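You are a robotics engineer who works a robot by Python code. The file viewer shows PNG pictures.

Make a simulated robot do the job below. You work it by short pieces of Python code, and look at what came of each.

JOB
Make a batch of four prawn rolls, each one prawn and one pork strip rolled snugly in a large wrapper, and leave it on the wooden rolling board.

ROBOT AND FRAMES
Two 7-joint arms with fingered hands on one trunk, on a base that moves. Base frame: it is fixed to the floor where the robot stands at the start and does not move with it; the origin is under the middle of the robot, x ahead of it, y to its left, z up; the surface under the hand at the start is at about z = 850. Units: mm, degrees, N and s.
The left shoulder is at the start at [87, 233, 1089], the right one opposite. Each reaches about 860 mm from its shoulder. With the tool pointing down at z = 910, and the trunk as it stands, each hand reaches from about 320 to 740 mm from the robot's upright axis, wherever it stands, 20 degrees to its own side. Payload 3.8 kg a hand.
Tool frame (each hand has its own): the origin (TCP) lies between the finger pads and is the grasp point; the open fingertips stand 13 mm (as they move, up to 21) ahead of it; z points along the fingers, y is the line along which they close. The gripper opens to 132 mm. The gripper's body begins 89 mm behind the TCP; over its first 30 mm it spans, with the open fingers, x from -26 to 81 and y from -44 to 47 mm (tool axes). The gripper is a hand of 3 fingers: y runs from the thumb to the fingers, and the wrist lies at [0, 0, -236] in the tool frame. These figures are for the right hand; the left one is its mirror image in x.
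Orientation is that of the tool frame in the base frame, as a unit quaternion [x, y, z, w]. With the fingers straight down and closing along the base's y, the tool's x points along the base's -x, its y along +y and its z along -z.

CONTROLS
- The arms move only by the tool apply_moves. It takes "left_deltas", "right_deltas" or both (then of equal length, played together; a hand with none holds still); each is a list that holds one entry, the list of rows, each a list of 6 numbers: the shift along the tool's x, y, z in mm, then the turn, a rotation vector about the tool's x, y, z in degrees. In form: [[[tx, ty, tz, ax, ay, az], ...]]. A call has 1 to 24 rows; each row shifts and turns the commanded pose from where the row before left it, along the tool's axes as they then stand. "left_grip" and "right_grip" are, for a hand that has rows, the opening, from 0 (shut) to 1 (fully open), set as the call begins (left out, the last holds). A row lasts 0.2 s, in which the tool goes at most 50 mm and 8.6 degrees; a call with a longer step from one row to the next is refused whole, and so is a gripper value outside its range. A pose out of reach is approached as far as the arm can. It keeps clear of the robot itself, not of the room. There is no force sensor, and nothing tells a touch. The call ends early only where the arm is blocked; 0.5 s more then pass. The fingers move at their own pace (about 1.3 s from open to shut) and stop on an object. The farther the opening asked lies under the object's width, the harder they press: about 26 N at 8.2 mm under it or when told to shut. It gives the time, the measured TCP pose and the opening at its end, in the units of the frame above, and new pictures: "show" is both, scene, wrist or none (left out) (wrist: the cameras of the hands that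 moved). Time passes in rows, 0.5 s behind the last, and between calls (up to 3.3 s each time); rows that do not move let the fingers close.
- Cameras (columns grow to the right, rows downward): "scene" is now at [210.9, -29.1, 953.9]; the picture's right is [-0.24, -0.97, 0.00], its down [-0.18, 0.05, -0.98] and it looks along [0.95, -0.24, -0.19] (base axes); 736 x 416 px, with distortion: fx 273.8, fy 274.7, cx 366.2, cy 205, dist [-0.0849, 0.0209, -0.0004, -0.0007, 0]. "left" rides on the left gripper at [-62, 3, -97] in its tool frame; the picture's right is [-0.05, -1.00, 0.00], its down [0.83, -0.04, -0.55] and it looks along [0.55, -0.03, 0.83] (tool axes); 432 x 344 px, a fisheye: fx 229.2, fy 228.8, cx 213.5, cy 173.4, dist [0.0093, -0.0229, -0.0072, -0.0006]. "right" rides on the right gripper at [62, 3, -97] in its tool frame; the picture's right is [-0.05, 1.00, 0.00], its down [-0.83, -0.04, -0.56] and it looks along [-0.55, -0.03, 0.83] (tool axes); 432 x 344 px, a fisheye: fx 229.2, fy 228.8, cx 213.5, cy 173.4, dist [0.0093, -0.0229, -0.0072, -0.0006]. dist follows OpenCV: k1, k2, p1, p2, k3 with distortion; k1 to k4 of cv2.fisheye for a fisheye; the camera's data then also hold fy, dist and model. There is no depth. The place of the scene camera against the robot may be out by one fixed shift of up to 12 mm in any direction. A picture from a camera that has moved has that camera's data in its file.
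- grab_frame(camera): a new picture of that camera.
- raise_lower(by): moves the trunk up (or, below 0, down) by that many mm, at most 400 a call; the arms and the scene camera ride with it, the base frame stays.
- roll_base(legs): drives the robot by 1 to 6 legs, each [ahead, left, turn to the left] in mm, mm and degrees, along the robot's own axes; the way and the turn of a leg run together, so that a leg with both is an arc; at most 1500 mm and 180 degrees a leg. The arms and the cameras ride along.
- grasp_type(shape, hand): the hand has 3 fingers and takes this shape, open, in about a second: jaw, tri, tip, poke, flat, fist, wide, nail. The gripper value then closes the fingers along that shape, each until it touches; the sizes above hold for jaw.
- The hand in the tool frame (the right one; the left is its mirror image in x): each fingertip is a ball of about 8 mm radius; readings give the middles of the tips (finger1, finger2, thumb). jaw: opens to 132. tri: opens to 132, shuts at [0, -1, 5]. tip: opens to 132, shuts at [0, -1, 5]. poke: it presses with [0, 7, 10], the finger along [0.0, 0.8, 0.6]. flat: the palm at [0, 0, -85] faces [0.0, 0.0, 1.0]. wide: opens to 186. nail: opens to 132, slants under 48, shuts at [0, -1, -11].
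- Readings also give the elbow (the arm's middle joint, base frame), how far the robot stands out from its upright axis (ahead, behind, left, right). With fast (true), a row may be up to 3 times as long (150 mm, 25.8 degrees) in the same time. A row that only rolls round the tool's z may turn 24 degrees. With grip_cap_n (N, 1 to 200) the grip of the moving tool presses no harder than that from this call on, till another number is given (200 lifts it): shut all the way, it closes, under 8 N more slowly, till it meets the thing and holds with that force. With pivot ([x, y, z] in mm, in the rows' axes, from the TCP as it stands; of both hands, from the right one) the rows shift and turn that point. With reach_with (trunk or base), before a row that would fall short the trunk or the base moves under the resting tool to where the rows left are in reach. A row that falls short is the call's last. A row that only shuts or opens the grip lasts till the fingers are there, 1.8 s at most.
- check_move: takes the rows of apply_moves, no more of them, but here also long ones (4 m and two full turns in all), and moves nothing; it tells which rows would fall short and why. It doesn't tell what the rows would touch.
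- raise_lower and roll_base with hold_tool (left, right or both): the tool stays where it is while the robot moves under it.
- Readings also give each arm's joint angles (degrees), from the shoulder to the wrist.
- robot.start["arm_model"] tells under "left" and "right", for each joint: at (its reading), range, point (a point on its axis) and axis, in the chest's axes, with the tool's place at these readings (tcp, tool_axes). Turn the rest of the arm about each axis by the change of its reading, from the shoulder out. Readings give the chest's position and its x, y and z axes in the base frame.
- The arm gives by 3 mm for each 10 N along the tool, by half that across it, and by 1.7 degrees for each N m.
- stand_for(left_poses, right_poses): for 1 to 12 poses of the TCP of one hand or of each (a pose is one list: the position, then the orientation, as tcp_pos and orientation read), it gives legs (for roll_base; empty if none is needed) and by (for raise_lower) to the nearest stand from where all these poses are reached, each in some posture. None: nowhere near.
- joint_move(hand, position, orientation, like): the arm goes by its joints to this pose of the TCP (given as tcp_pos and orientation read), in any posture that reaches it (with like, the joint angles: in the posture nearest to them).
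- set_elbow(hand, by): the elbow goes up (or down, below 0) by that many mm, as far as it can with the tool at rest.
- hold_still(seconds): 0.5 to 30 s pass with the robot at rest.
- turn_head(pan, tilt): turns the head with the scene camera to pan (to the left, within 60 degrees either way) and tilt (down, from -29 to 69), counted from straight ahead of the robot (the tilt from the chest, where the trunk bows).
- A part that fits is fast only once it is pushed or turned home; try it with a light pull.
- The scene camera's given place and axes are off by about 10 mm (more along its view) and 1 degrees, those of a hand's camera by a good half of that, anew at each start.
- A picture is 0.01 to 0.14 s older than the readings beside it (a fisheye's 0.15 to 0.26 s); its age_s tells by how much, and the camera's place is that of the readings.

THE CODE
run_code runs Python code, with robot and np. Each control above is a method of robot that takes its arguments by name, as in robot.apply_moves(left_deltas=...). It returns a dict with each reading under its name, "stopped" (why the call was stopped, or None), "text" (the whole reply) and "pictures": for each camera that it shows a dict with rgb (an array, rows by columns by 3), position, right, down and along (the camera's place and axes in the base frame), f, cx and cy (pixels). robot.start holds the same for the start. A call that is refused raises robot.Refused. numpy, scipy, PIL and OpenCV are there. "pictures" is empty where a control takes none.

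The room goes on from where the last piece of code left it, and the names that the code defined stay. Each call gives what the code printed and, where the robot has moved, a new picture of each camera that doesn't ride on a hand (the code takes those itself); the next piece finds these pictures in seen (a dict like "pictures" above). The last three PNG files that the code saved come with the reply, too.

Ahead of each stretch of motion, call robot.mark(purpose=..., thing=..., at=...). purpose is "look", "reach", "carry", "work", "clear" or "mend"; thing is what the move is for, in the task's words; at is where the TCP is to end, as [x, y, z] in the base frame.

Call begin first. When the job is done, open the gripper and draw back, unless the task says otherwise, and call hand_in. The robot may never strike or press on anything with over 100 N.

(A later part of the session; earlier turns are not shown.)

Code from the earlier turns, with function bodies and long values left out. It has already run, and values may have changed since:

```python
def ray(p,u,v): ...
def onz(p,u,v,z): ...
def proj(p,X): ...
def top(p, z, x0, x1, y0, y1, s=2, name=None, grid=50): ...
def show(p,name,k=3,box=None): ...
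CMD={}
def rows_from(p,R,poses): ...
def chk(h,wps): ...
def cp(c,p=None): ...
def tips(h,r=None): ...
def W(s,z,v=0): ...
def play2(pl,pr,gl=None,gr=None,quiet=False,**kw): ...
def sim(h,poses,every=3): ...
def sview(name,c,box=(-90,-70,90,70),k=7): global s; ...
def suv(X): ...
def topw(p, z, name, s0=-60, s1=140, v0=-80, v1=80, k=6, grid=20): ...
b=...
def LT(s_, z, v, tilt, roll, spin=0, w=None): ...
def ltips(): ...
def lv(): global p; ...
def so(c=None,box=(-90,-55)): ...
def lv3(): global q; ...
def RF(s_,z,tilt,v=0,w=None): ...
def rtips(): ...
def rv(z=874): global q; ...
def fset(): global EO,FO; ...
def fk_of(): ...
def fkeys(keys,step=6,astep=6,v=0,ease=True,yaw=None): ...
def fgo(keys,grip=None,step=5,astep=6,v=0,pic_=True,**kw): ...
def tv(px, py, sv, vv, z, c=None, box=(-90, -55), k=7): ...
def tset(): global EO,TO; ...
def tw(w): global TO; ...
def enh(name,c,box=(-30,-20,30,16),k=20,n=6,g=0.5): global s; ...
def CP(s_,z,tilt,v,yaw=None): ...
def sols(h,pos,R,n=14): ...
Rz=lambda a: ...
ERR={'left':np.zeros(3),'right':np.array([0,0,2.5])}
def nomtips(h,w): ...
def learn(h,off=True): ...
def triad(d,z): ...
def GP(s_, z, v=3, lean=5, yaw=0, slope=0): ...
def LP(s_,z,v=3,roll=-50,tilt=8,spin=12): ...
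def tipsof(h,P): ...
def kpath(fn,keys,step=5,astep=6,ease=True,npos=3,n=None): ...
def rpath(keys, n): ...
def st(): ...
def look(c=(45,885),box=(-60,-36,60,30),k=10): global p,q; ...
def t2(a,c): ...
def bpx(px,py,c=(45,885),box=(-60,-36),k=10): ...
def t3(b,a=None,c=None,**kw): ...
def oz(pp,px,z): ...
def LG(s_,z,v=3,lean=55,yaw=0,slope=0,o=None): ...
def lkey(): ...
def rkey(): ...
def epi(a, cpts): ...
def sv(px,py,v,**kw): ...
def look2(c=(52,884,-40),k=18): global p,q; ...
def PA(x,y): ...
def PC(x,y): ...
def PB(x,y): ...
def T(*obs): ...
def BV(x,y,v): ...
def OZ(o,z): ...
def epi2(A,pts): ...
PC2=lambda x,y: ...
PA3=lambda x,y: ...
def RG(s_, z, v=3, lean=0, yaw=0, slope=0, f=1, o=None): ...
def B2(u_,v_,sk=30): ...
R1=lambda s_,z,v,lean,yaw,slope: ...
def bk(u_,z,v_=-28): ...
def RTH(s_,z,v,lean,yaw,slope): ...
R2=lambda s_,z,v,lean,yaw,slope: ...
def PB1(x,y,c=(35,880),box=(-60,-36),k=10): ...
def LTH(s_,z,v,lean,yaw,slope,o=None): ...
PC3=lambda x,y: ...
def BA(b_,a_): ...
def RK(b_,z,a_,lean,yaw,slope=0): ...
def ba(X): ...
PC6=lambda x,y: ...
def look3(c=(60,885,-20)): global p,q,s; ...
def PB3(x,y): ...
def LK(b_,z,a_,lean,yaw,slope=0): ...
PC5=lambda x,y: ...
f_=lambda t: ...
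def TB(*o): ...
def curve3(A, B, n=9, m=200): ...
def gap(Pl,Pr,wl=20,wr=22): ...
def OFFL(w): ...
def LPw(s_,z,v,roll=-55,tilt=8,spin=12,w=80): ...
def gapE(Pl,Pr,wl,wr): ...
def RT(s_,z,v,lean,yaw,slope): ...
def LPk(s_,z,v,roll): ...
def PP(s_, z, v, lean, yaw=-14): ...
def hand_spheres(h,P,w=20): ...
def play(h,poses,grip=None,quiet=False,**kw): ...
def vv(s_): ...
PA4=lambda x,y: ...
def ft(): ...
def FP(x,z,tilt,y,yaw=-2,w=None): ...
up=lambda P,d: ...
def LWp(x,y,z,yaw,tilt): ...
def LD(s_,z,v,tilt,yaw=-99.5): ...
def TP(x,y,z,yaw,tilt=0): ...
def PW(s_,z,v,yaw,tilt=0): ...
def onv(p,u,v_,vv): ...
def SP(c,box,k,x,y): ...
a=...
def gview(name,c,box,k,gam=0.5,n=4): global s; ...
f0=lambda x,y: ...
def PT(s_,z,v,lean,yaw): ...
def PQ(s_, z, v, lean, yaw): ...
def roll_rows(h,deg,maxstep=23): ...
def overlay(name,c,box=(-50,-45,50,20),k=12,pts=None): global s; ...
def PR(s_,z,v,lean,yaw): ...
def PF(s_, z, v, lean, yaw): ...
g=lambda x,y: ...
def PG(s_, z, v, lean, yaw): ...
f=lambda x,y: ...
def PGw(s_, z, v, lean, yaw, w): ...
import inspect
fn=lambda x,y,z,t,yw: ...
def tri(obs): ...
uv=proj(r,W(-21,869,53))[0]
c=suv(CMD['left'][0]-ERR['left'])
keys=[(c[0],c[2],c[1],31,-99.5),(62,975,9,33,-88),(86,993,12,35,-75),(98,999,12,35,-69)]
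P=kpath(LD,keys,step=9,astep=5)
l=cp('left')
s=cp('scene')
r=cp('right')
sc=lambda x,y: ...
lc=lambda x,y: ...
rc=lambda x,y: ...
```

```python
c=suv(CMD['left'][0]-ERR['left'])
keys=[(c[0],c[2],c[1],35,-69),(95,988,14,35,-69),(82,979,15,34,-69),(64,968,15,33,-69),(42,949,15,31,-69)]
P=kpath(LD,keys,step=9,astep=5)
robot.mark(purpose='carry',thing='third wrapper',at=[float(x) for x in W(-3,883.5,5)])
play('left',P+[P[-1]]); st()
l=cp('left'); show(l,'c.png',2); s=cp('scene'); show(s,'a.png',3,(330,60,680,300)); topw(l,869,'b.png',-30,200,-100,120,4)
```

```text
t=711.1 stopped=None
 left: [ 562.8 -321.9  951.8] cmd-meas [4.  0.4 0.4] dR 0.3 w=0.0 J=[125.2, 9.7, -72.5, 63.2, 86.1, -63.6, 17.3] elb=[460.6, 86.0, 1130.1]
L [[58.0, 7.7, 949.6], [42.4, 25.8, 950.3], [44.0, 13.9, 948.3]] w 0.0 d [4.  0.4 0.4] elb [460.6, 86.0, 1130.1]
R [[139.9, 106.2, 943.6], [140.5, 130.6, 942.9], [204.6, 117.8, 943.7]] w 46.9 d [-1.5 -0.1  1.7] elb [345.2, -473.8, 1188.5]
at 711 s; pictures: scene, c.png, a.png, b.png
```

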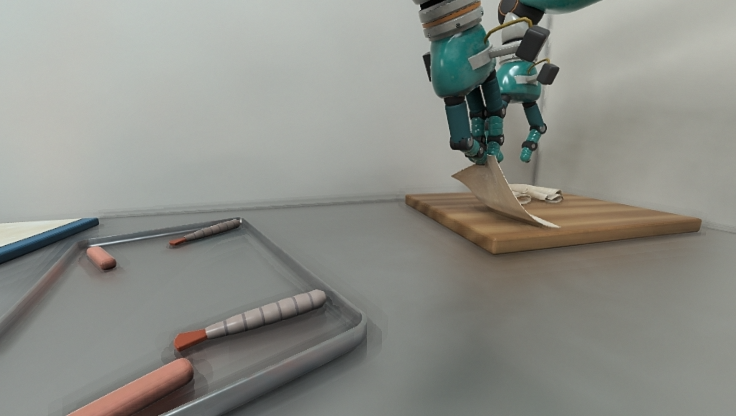

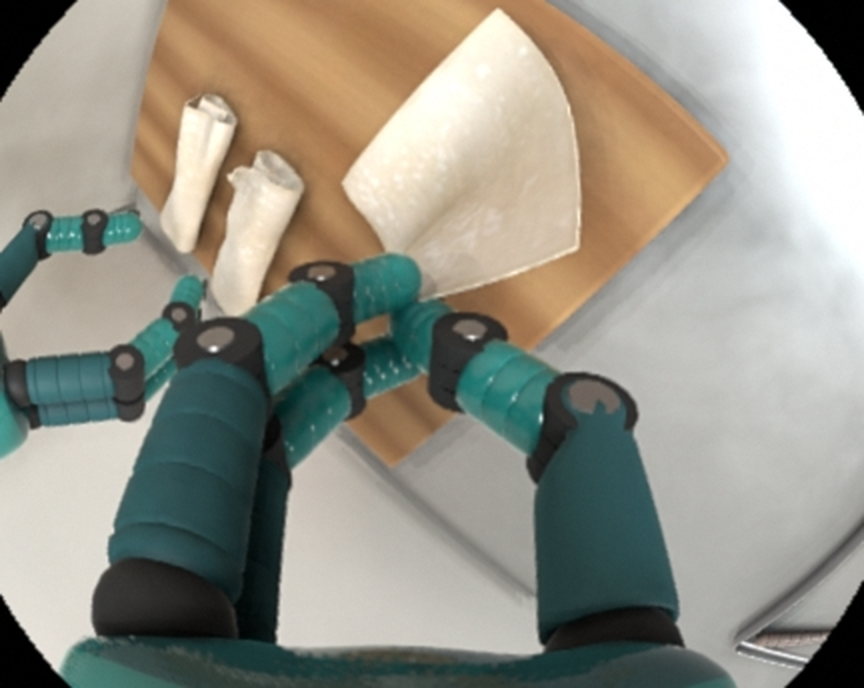

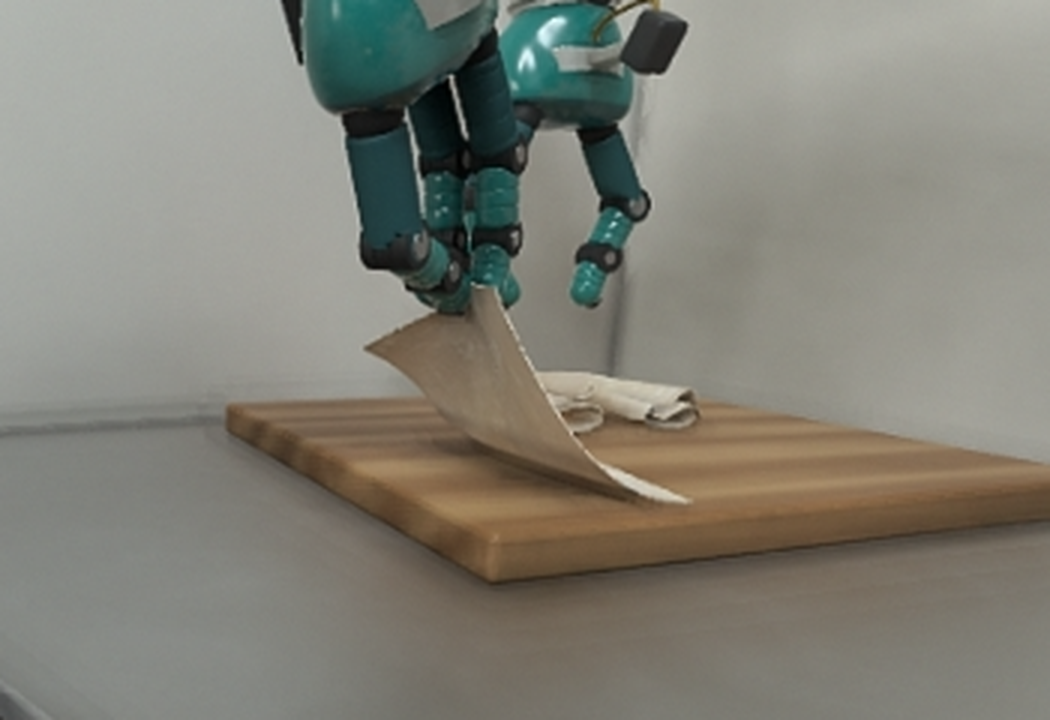

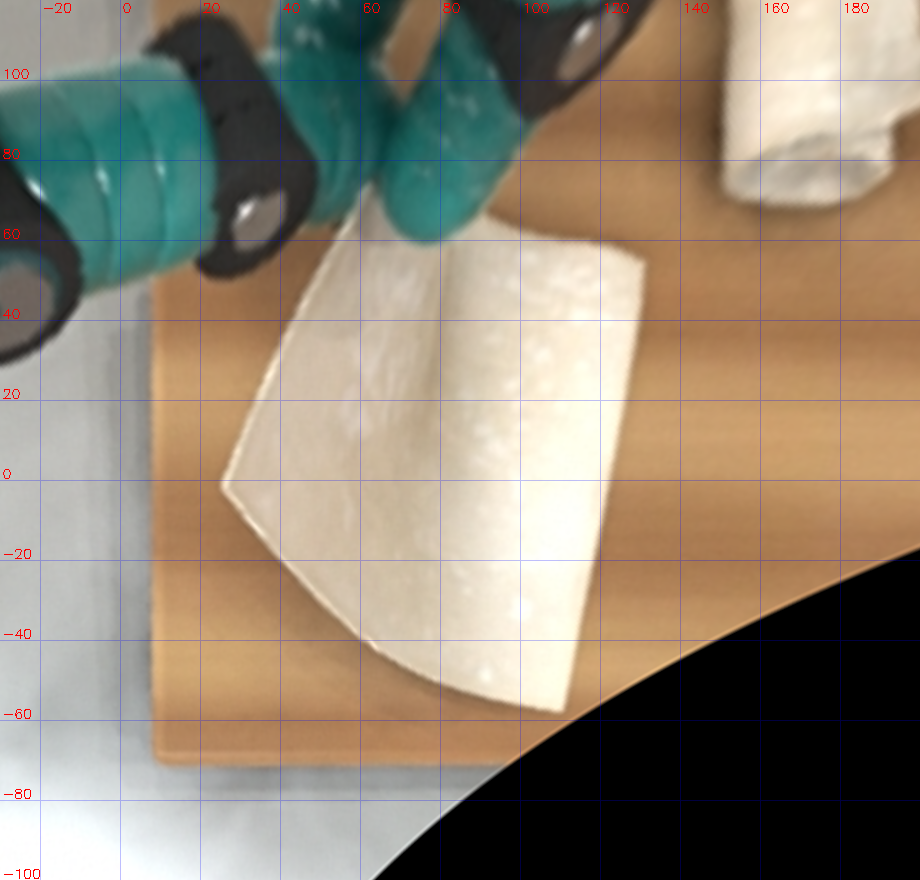

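```python
learn('left',False)
c=suv(CMD['left'][0]-ERR['left'])
keys=[(c[0],c[2],c[1],31,-69),(22,920,13,28,-69),(7,901,9,28,-70),(0,888,4,30,-72)]
P=kpath(LD,keys,step=8,astep=5)
play('left',P+[P[-1]]); st()
l=cp('left'); show(l,'c.png',2); s=cp('scene'); show(s,'a.png',3,(330,60,680,300)); topw(l,869,'b.png',-40,160,-90,90,5)
```

```text
t=714.0 stopped=None
 left: [ 561.4 -274.6  886.7] cmd-meas [ 3.1 -1.4  1.7] dR 0.2 w=0.0 J=[118.7, 17.1, -77.0, 75.5, 83.3, -59.4, 18.0] elb=[484.1, 134.7, 1101.2]
L [[11.1, -2.3, 884.3], [-3.4, 16.7, 885.1], [-2.5, 4.7, 883.2]] w 0.0 d [ 3.1 -1.4  1.7] elb [484.1, 134.7, 1101.2]
R [[139.9, 106.2, 943.7], [140.5, 130.6, 943.0], [204.6, 117.8, 943.8]] w 46.9 d [-1.5 -0.1  1.6] elb [345.5, -473.1, 1188.5]
at 714 s; pictures: scene, c.png, a.png, b.png
```

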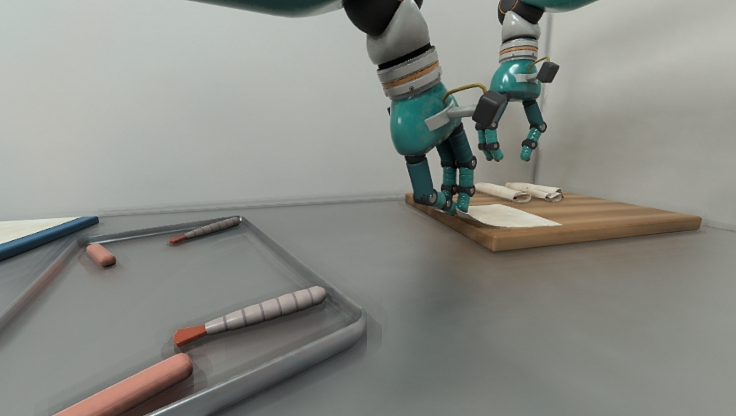

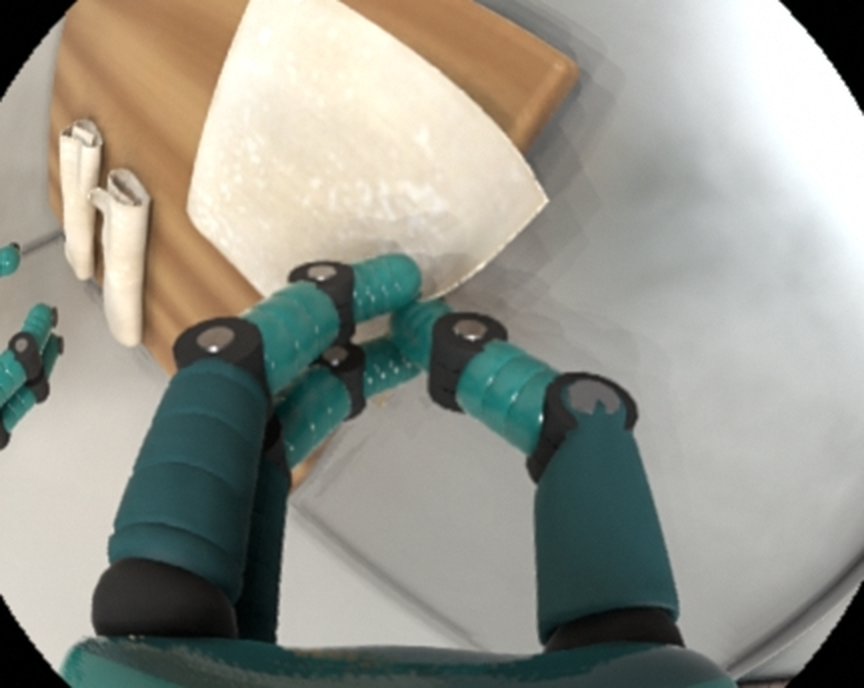

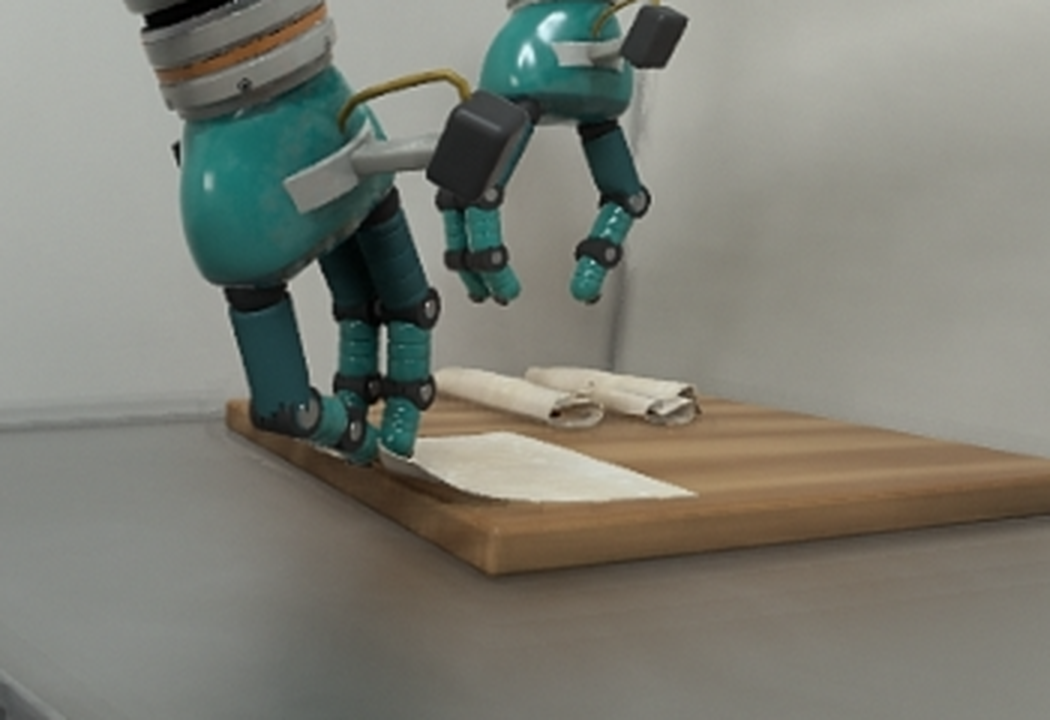

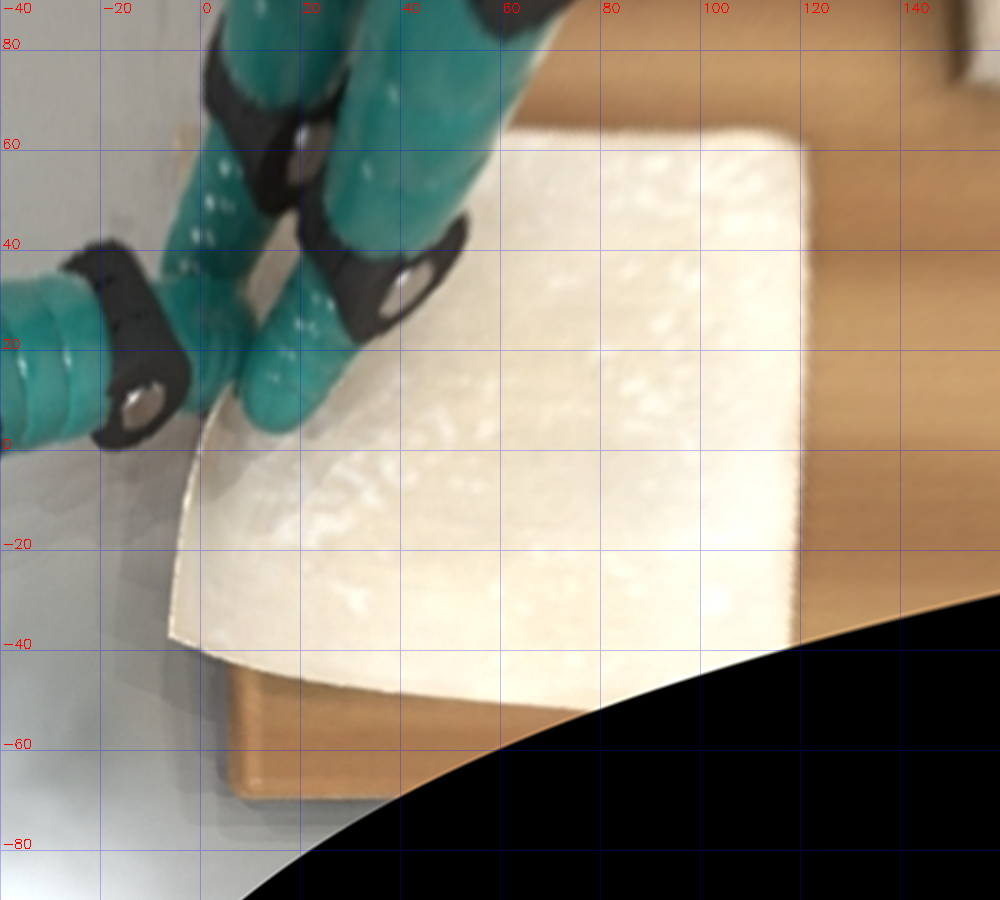

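```python
P=[LD(-2,886,3,30,-72),LD(-4,885,2,30,-72),LD(-4.5,884.8,2,30,-72)]
play('left',P,quiet=True)
P=[LD(-4.5,884.8,2,30,-72)]*2+kpath(LD,[(-4.5,884.8,2,30,-72),(-9,898,1,30,-72),(-32,945,0,29,-72)],step=14)
robot.mark(purpose='clear',thing='third wrapper',at=[float(x) for x in P[-1][0]])
play('left',P+[P[-1]],21/132,grip_cap_n=200); st()
l=cp('left'); s=cp('scene'); show(s,'a.png',3,(330,60,680,300)); topw(l,869,'b.png',-40,160,-90,90,5)
```

```text
t=717.3 stopped=None
 left: [ 562.6 -245.3  944.7] cmd-meas [3.2 1.6 0.7] dR 0.2 w=22.0 J=[123.2, 23.8, -73.8, 81.0, 88.6, -64.5, 17.7] elb=[489.0, 162.7, 1133.1]
L [[-8.3, -0.3, 949.7], [-20.6, 19.7, 948.8], [-45.4, -6.1, 931.7]] w 22.0 d [3.2 1.6 0.7] elb [489.0, 162.7, 1133.1]
R [[139.9, 106.2, 943.7], [140.5, 130.6, 943.0], [204.6, 117.8, 943.8]] w 46.9 d [-1.5 -0.1  1.6] elb [344.2, -472.6, 1183.8]
at 717 s; pictures: scene, a.png, b.png
```

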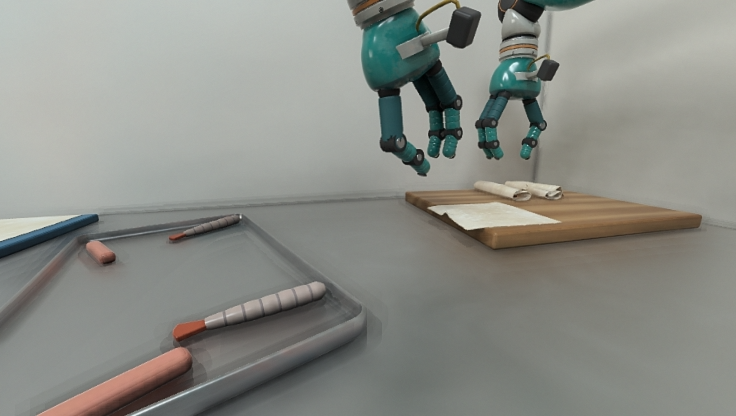

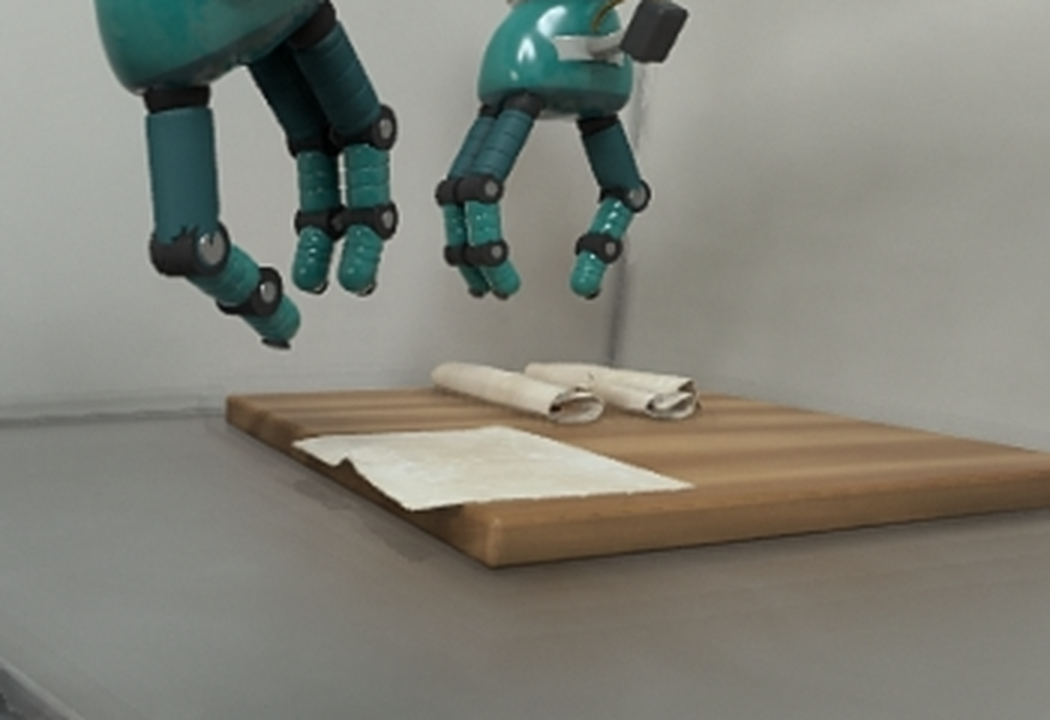

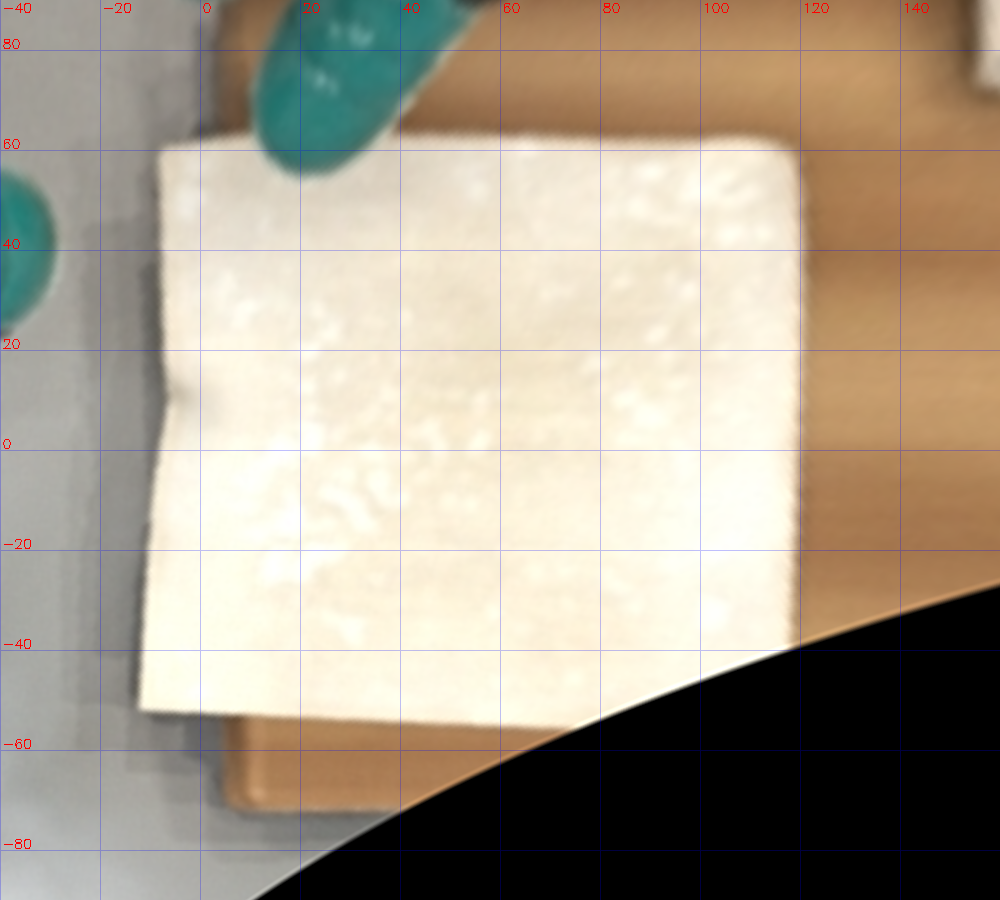

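```python
s=cp('scene'); top(s,859,350,500,-120,70,5,'a.png',10); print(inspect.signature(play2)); print(s['position'])
top(s,866,350,500,-120,70,5,'b.png',10)
```

```text
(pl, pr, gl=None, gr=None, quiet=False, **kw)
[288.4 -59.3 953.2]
at 717 s; pictures: a.png, b.png
```

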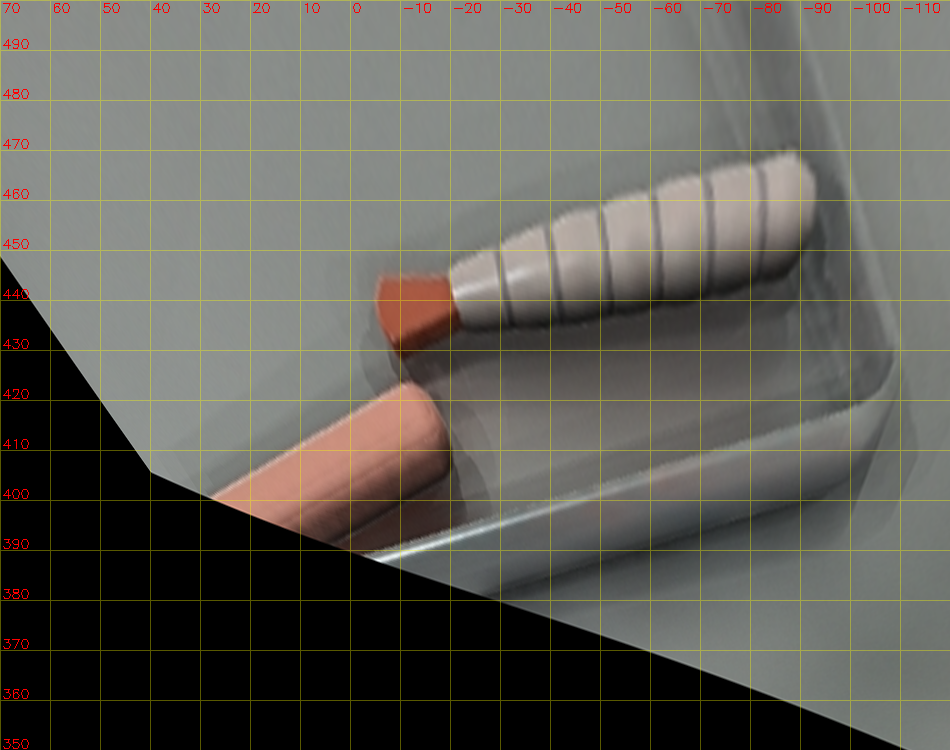

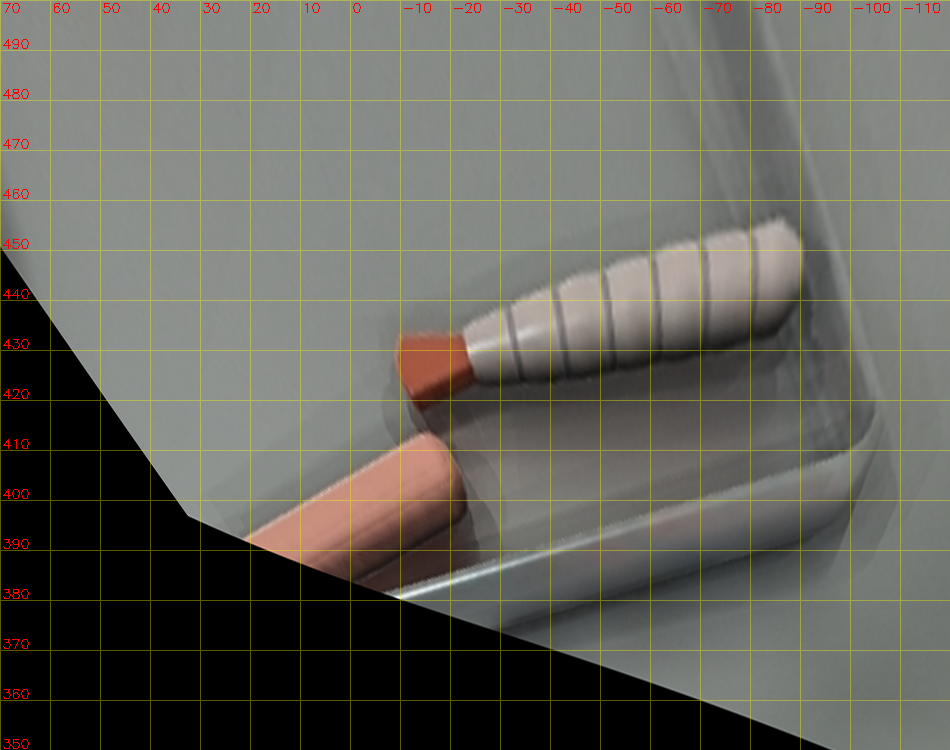

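```python
p0=CMD['left'][0]
PL=kpath(LWp,[(p0[0],p0[1],p0[2],-72,29),(585,-100,975,-55,22),(597,130,975,-25,16),(604,274,935,-4.5,11)],step=32,astep=6)
learn('right')
Tt,Rr=CMD['right']; c=Tt-ERR['right']+Rr.apply([0,-0.5,4.5])
PRr=kpath(TP,[(c[0],c[1],c[2],80.5,0),(560,-290,950,64,0),(450,-70,935,40,0),(403,7,893,31.5,0)],step=32,astep=6)
print(len(PL),len(PRr)); sim('right',PRr,4)
n0=4
PRr2=[CMD['right']]*n0+PRr; PL2=PL+[PL[-1]]*(len(PRr2)-len(PL)); print(len(PL2))
for i in range(0,len(PL2),2): print(i,np.round(PL2[i][0]),np.round(PRr2[i][0]),round(np.linalg.norm(PL2[i][0]-PRr2[i][0])))
chk('right',PRr);
```

```text
18 18
0 [ 636. -450.  950.] [ 127.   78. -101.   69.  111.  -88.  -69.] 0.0 [ 338. -476. 1188.]
4 [ 581. -336.  956.] [ 133.   81. -101.   96.  111.  -85.  -34.] 0.0 [ 320. -481. 1208.]
8 [ 526. -221.  955.] [ 138.   75. -100.  112.  112.  -81.    0.] 0.0 [ 341. -454. 1228.]
12 [ 469. -107.  946.] [143.  61. -99. 120. 115. -74.  34.] 0.0 [ 382. -384. 1254.]
16 [409.  -4. 907.] [146.  41. -99. 121. 113. -64.  64.] 0.0 [ 416. -278. 1264.]
17 [402.   7. 899.] [ 146.   38. -100.  121.  113.  -63.   68.] 0.0 [ 418. -263. 1262.]
22
0 [ 568. -229.  950.] [ 643. -465.  949.] 247
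2 [ 577. -170.  966.] [ 643. -465.  949.] 303
4 [ 584. -108.  975.] [ 636. -450.  950.] 347
6 [589. -46. 975.] [ 609. -393.  954.] 348
8 [592.  16. 975.] [ 581. -336.  956.] 352
10 [595.  78. 975.] [ 553. -278.  956.] 360
12 [598. 140. 975.] [ 526. -221.  955.] 369
14 [601. 201. 962.] [ 498. -164.  951.] 379
16 [603. 260. 941.] [ 469. -107.  946.] 391
18 [604. 274. 935.] [439. -52. 936.] 366
20 [604. 274. 935.] [409.  -4. 907.] 341
right hand would fall short: row 10, 11, 12, 13, 14, 15, 16, 17, 18 (row 10: the arm would meet the other arm; short by 30.0 mm and 3.0 degrees; another posture of the arm reaches the last pose; with reach_with the robot looks for a place from which the rows are in reach)
right fingertips at the last pose, as now bent (base frame): [[425.0, 36.0, 896.0], [437.0, 15.0, 896.0], [376.0, -9.0, 897.0]]
at 717 s; pictures: scene
```

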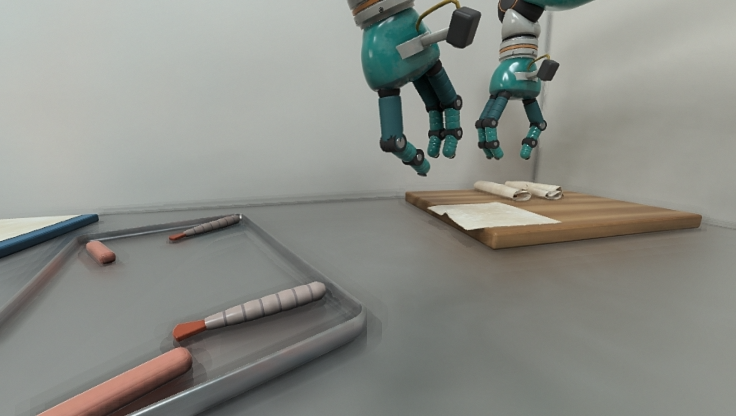

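```python
print([j['range'] for j in robot.start['arm_model']['right']['joints']] if 'joints' in robot.start['arm_model']['right'] else robot.start['arm_model']['right'].keys())
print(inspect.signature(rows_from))
try:
    a=rows_from('left',PL2); b=rows_from('right',PRr2)
except Exception as e:
    print(e); a=rows_from(CMD['left'],PL2); b=rows_from(CMD['right'],PRr2)
print(robot.check_move(left_deltas=[a],right_deltas=[b])['text'])
```

```text
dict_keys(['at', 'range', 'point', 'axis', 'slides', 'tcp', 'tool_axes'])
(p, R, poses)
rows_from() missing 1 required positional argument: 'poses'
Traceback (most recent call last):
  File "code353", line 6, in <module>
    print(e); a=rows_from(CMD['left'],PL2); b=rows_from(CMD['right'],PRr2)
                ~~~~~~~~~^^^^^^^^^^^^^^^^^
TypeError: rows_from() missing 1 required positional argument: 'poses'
at 717 s; pictures: none, as the robot has not moved
```

```python
print(robot.start['arm_model']['right']['range'])
a=rows_from(*CMD['left'],PL2); b=rows_from(*CMD['right'],PRr2)
print(robot.check_move(left_deltas=[a],right_deltas=[b])['text'])
```

```text
[[-66.0, 170.0], [-23.0, 147.0], [-147.0, 147.0], [2.0, 144.0], [-164.0, 164.0], [-115.0, 115.0], [-172.0, 172.0]]
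every row is in reach
left fingertips at the last pose, as now bent (base frame): [[621.0, 261.0, 933.0], [622.0, 285.0, 932.0], [584.0, 276.0, 926.0]]
right fingertips at the last pose, as now bent (base frame): [[425.0, 36.0, 896.0], [437.0, 15.0, 896.0], [376.0, -9.0, 897.0]]
at 717 s; pictures: scene
```

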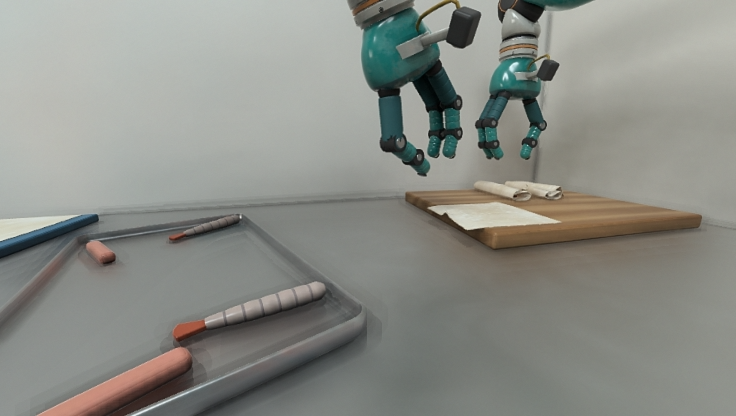

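```python
robot.mark(purpose='reach',thing='third pork strip',at=[403,7,864])
play2(PL2+[PL2[-1]],PRr2+[PRr2[-1]],None,30/132); learn('right'); st()
print(np.array(tips('right')).round(1))
r=cp('right'); top(r,859,340,480,-70,80,6,'b.png',10); show(r,'c.png',2)
```

```text
t=722.2 stopped=None
 left: [601.8 276.1 934.8] cmd-meas [ 2.2 -2.1  0.2] dR 0.2 w=22.0 J=[113.9, 91.7, -78.8, 113.3, 96.3, -80.4, 47.6] elb=[346.0, 495.5, 1170.0]
 right: [405.    5.5 898.8] cmd-meas [-3.1  1.7  0.3] dR 0.1 w=29.8 J=[145.5, 38.4, -99.4, 120.7, 112.2, -63.0, 67.9] elb=[419.9, -266.4, 1263.0]
L [[-542.0, -25.4, 933.5], [-565.2, -29.3, 933.1], [-550.4, -65.7, 927.4]] w 22.0 d [ 2.2 -2.1  0.2] elb [346.0, 495.5, 1170.0]
R [[-276.9, -187.3, 893.9], [-257.8, -170.4, 893.7], [-236.9, -214.1, 895.5]] w 29.8 d [-3.1  1.7  0.3] elb [419.9, -266.4, 1263.0]
[[417.6  28.3 893.9]
 [431.    6.6 893.7]
 [384.5  -6.7 895.5]]
at 722 s; pictures: scene, b.png, c.png
```

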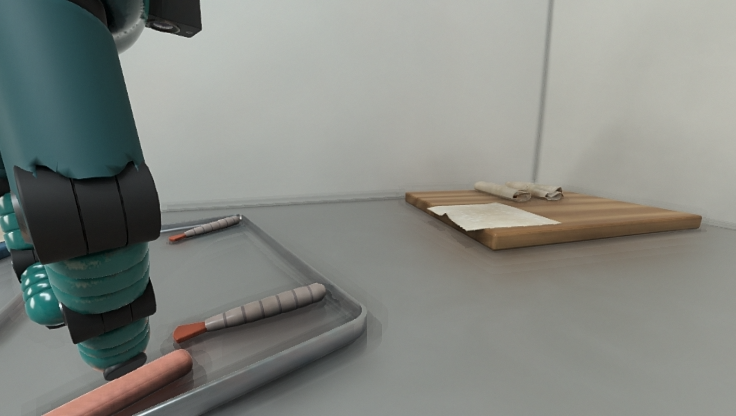

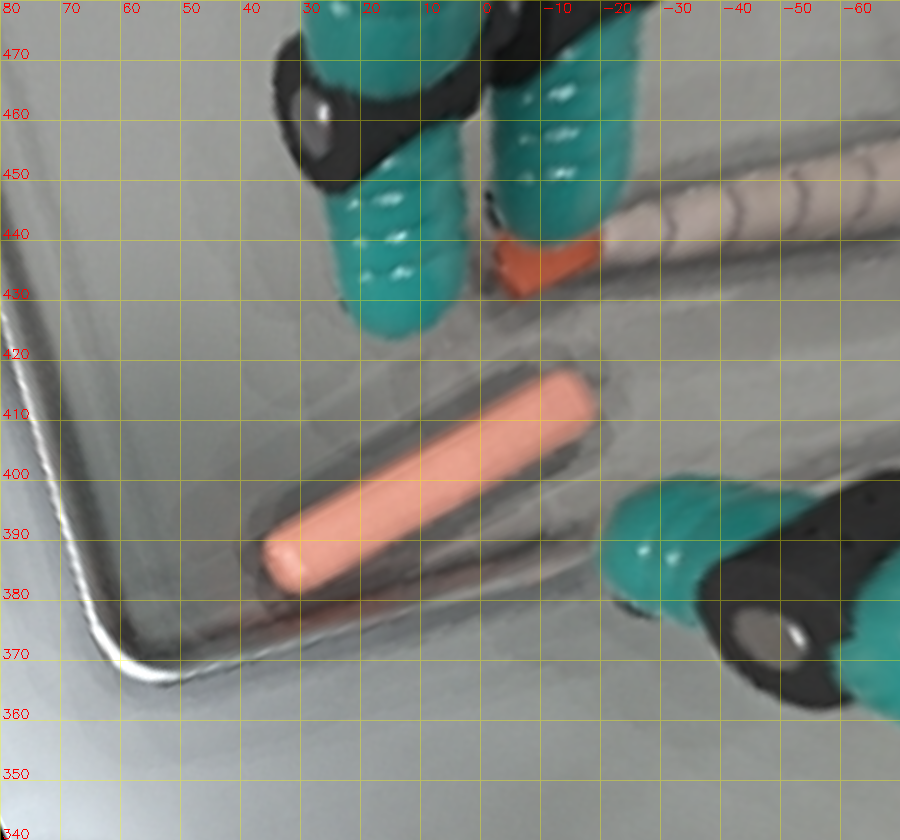

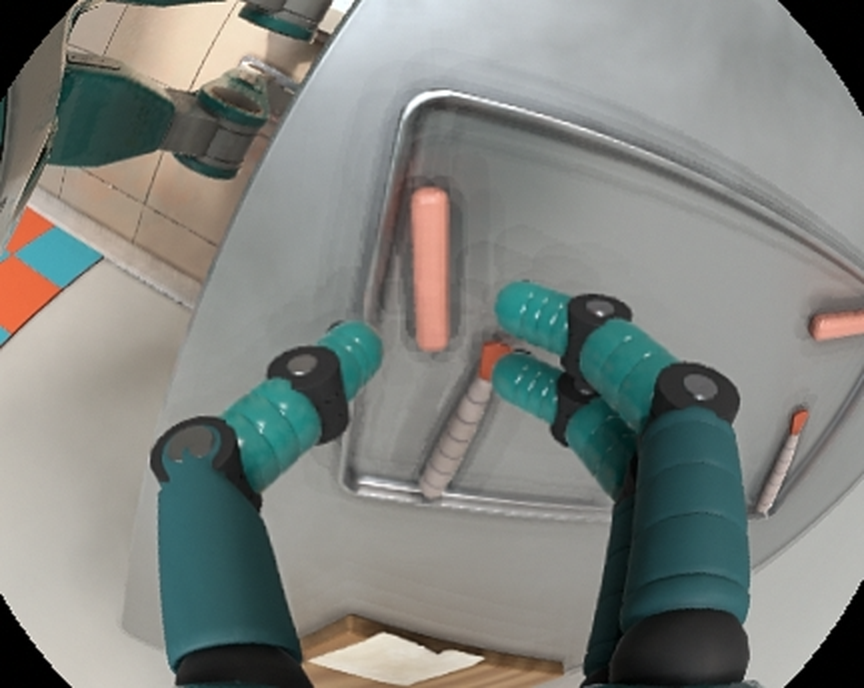

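```python
g=np.array([401.5,5.9]); nn=np.array([np.cos(np.radians(29.6)),np.sin(np.radians(29.6))])
def KP(d,z,yaw=29.6): q=g+nn*d; return TP(q[0],q[1],z,yaw,0)
P=[KP(5.5,886),KP(6.6,877),KP(6.8,871.5),KP(7.5,868.5),KP(9.3,865.5),KP(10.3,864)]
play('right',P+[P[-1]],18/132); print(np.array(tips('right')).round(1))
r=cp('right'); top(r,859,340,480,-70,80,6,'b.png',10); show(r,'c.png',2)
```

```text
t=724.0 stopped=None
 right: [410.2  15.2 873.3] cmd-meas [-2.4 -2.3 -4.5] dR 0.1 w=17.6 J=[144.4, 36.0, -100.6, 118.9, 109.8, -61.8, 70.5] elb=[426.5, -254.9, 1241.4]
[[419.5  33.9 868.9]
 [430.4  13.1 868.5]
 [390.8   4.4 867.8]]
at 724 s; pictures: scene, b.png, c.png
```

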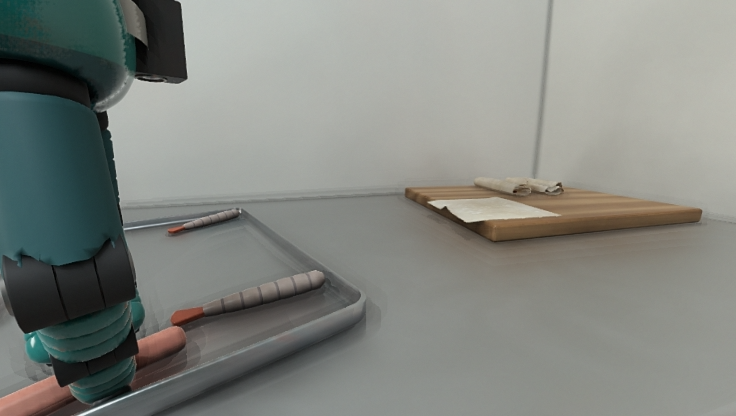

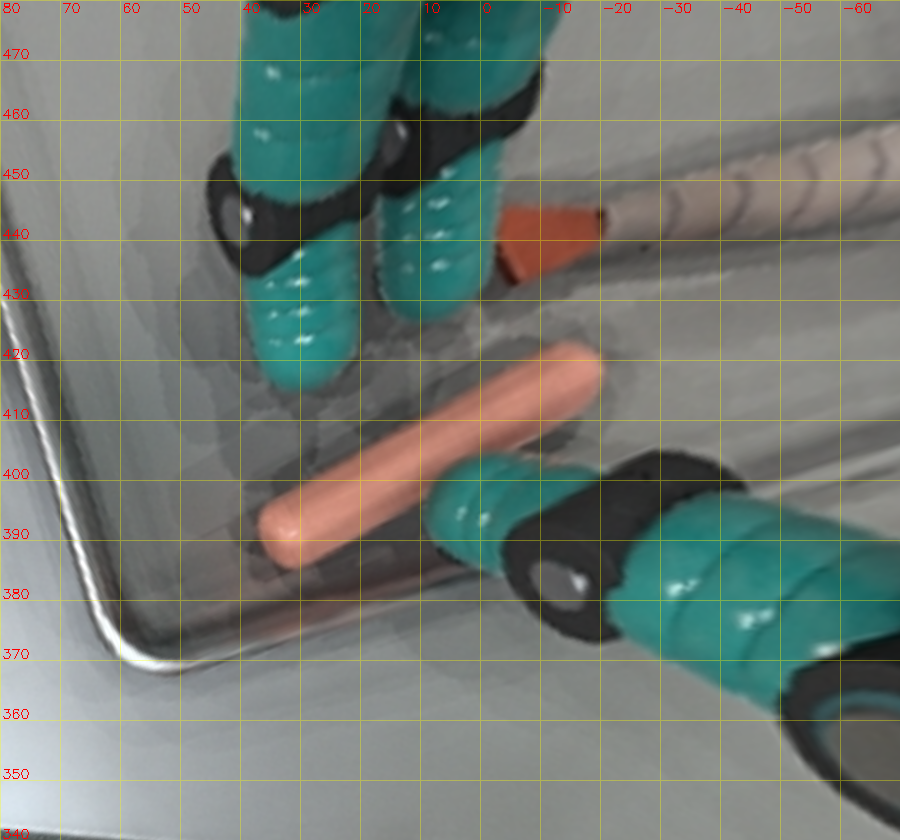

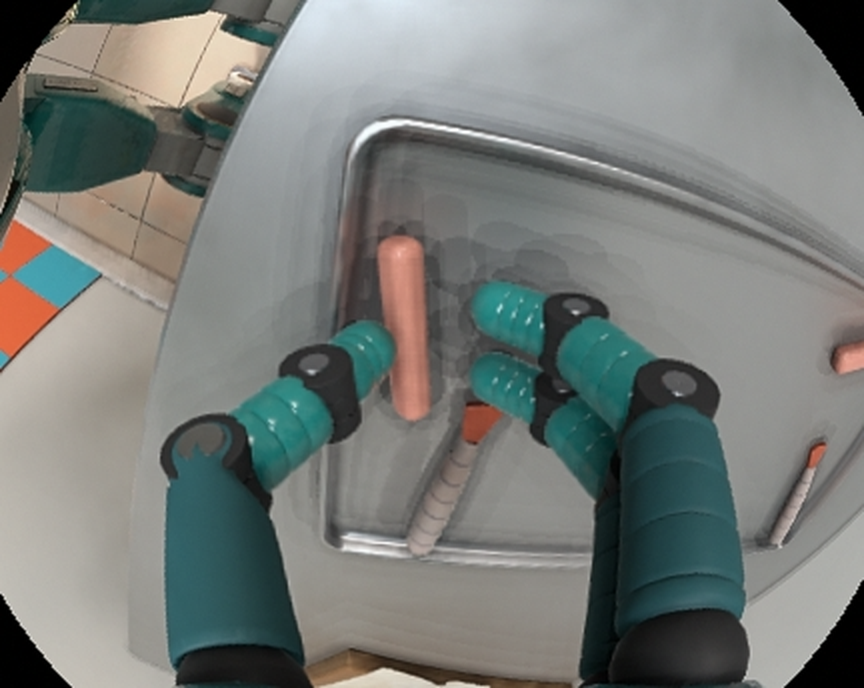

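```python
robot.mark(purpose='mend',thing='third pork strip',at=[409,10,864])
P=[KP(9.5,868),KP(8.2,870.5),KP(8.0,870.5)]
play('right',P); print(np.array(tips('right')).round(1), [(round(float((x[:2]-g)@nn),1)) for x in tips('right')])
r=cp('right'); top(r,859,340,480,-70,80,6,'b.png',10)
```

```text
t=724.9 stopped=None
 right: [408.9  12.9 878. ] cmd-meas [-3.1 -1.1 -2.7] dR 0.2 w=17.3 J=[144.9, 36.6, -100.1, 119.7, 110.2, -62.2, 70.7] elb=[425.5, -256.4, 1242.5]
[[418.2  31.6 873.6]
 [429.1  10.8 873.3]
 [393.1   4.3 874. ]] [27.2, 26.4, -8.1]
at 725 s; pictures: scene, b.png
```

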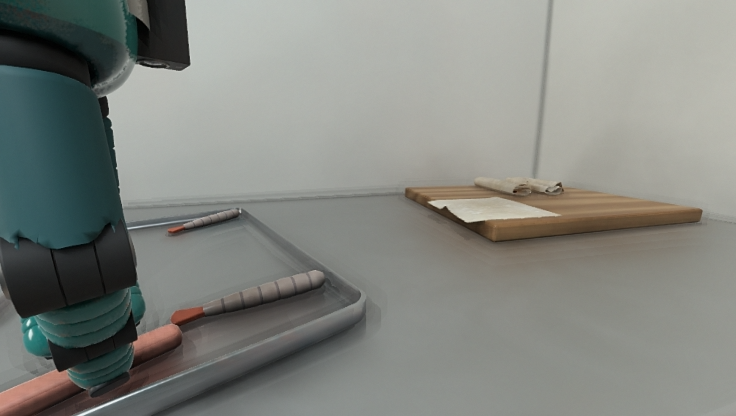

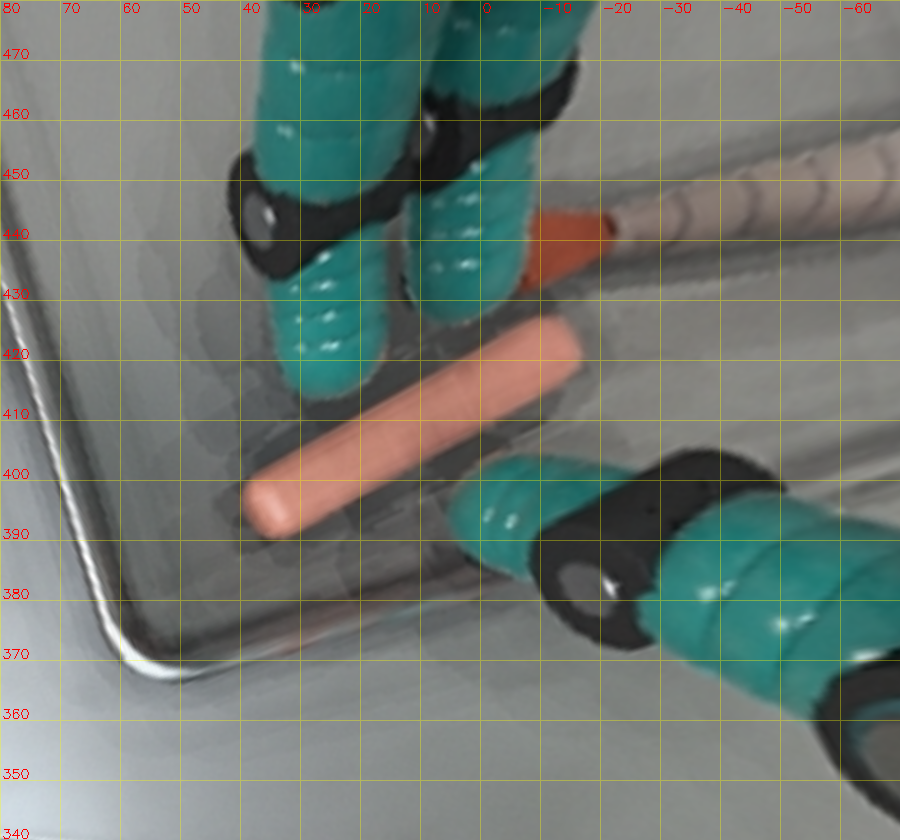

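```python
learn('right')
g2=np.array([408.8,11.7])+np.array([0.494,-0.87])*1.0
def KP(d,z,yaw=29.6): q=g2+nn*d; return TP(q[0],q[1],z,yaw,0)
P=[KP(1.5,870),KP(2.2,866),KP(2.2,864)]
robot.mark(purpose='reach',thing='third pork strip',at=[411,12,868])
play('right',P); print(np.array(tips('right')).round(1))
play('right',[KP(2,864)]*4,0,grip_cap_n=4.5); print(np.array(tips('right')).round(1))
r=cp('right'); top(r,859,340,480,-70,80,6,'b.png',10)
```

```text
t=725.7 stopped=None
 right: [410.7  13.3 869.2] cmd-meas [-2.2 -2.3 -3.4] dR 0.2 w=17.0 J=[143.9, 36.2, -100.8, 119.4, 108.9, -61.6, 70.9] elb=[428.6, -254.5, 1239.1]
[[420.   32.  864.8]
 [430.9  11.2 864.5]
 [394.9   4.7 865.2]]
t=726.9 stopped=None
 right: [410.4  13.4 868.9] cmd-meas [-2.1 -2.5 -3.1] dR 0.2 w=8.7 J=[143.9, 36.2, -100.8, 119.5, 108.9, -61.5, 71.0] elb=[428.6, -254.5, 1239.1]
[[415.5  30.  863.8]
 [426.9   8.5 864.2]
 [399.4   6.5 865.1]]
at 727 s; pictures: scene, b.png
```

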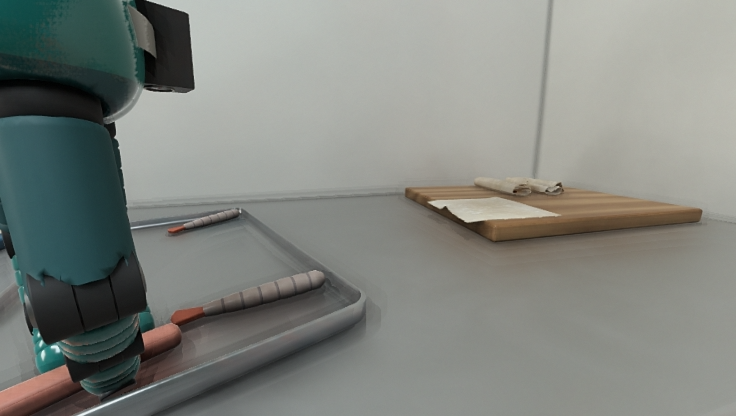

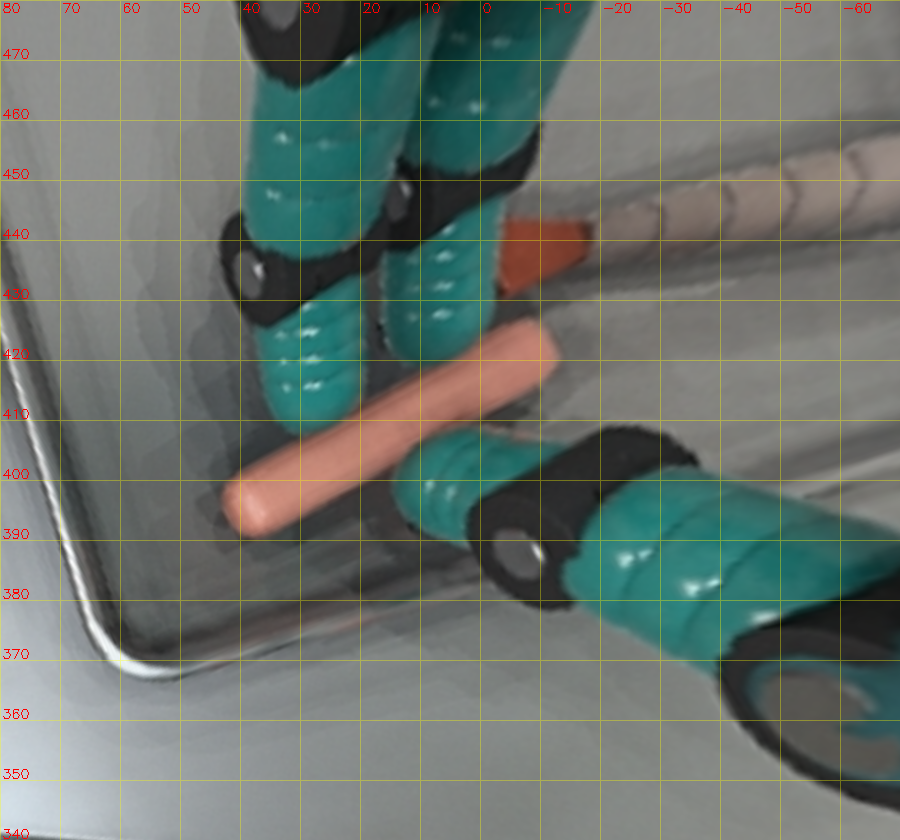

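```python
q=g2+nn*2; X=W(41,892,6)
keys=[(q[0],q[1],864,29.6,0),(q[0]+1,q[1]-1,885,29.6,0),(432,-45,915,39,0),(510,-235,920,68,0),(X[0],X[1],X[2],78.5,0)]
P=kpath(TP,keys,step=24,astep=6); print(len(P))
robot.mark(purpose='carry',thing='third pork strip',at=[float(x) for x in W(41,885,6)])
play('right',P+[P[-1]]); learn('right'); st()
r=cp('right'); topw(r,869,'b.png',-40,140,-80,90,5,10); sview('a.png',W(50,880,0),(-80,-50,80,35),7)
```

```text
18
t=731.0 stopped=None
 right: [ 553.6 -316.8  895.1] cmd-meas [-0.9 -1.  -1.3] dR 0.4 w=8.1 J=[129.9, 83.7, -102.0, 106.3, 106.5, -77.9, -36.6] elb=[318.3, -492.5, 1182.6]
L [[-542.0, -25.4, 933.5], [-565.2, -29.3, 933.1], [-550.4, -65.7, 927.4]] w 22.0 d [ 2.2 -2.1  0.2] elb [344.7, 492.9, 1164.0]
R [[27.9, -7.6, 890.1], [29.5, 16.7, 890.5], [54.0, 4.0, 891.2]] w 8.1 d [-0.9 -1.  -1.3] elb [318.3, -492.5, 1182.6]
at 731 s; pictures: scene, b.png, a.png
```

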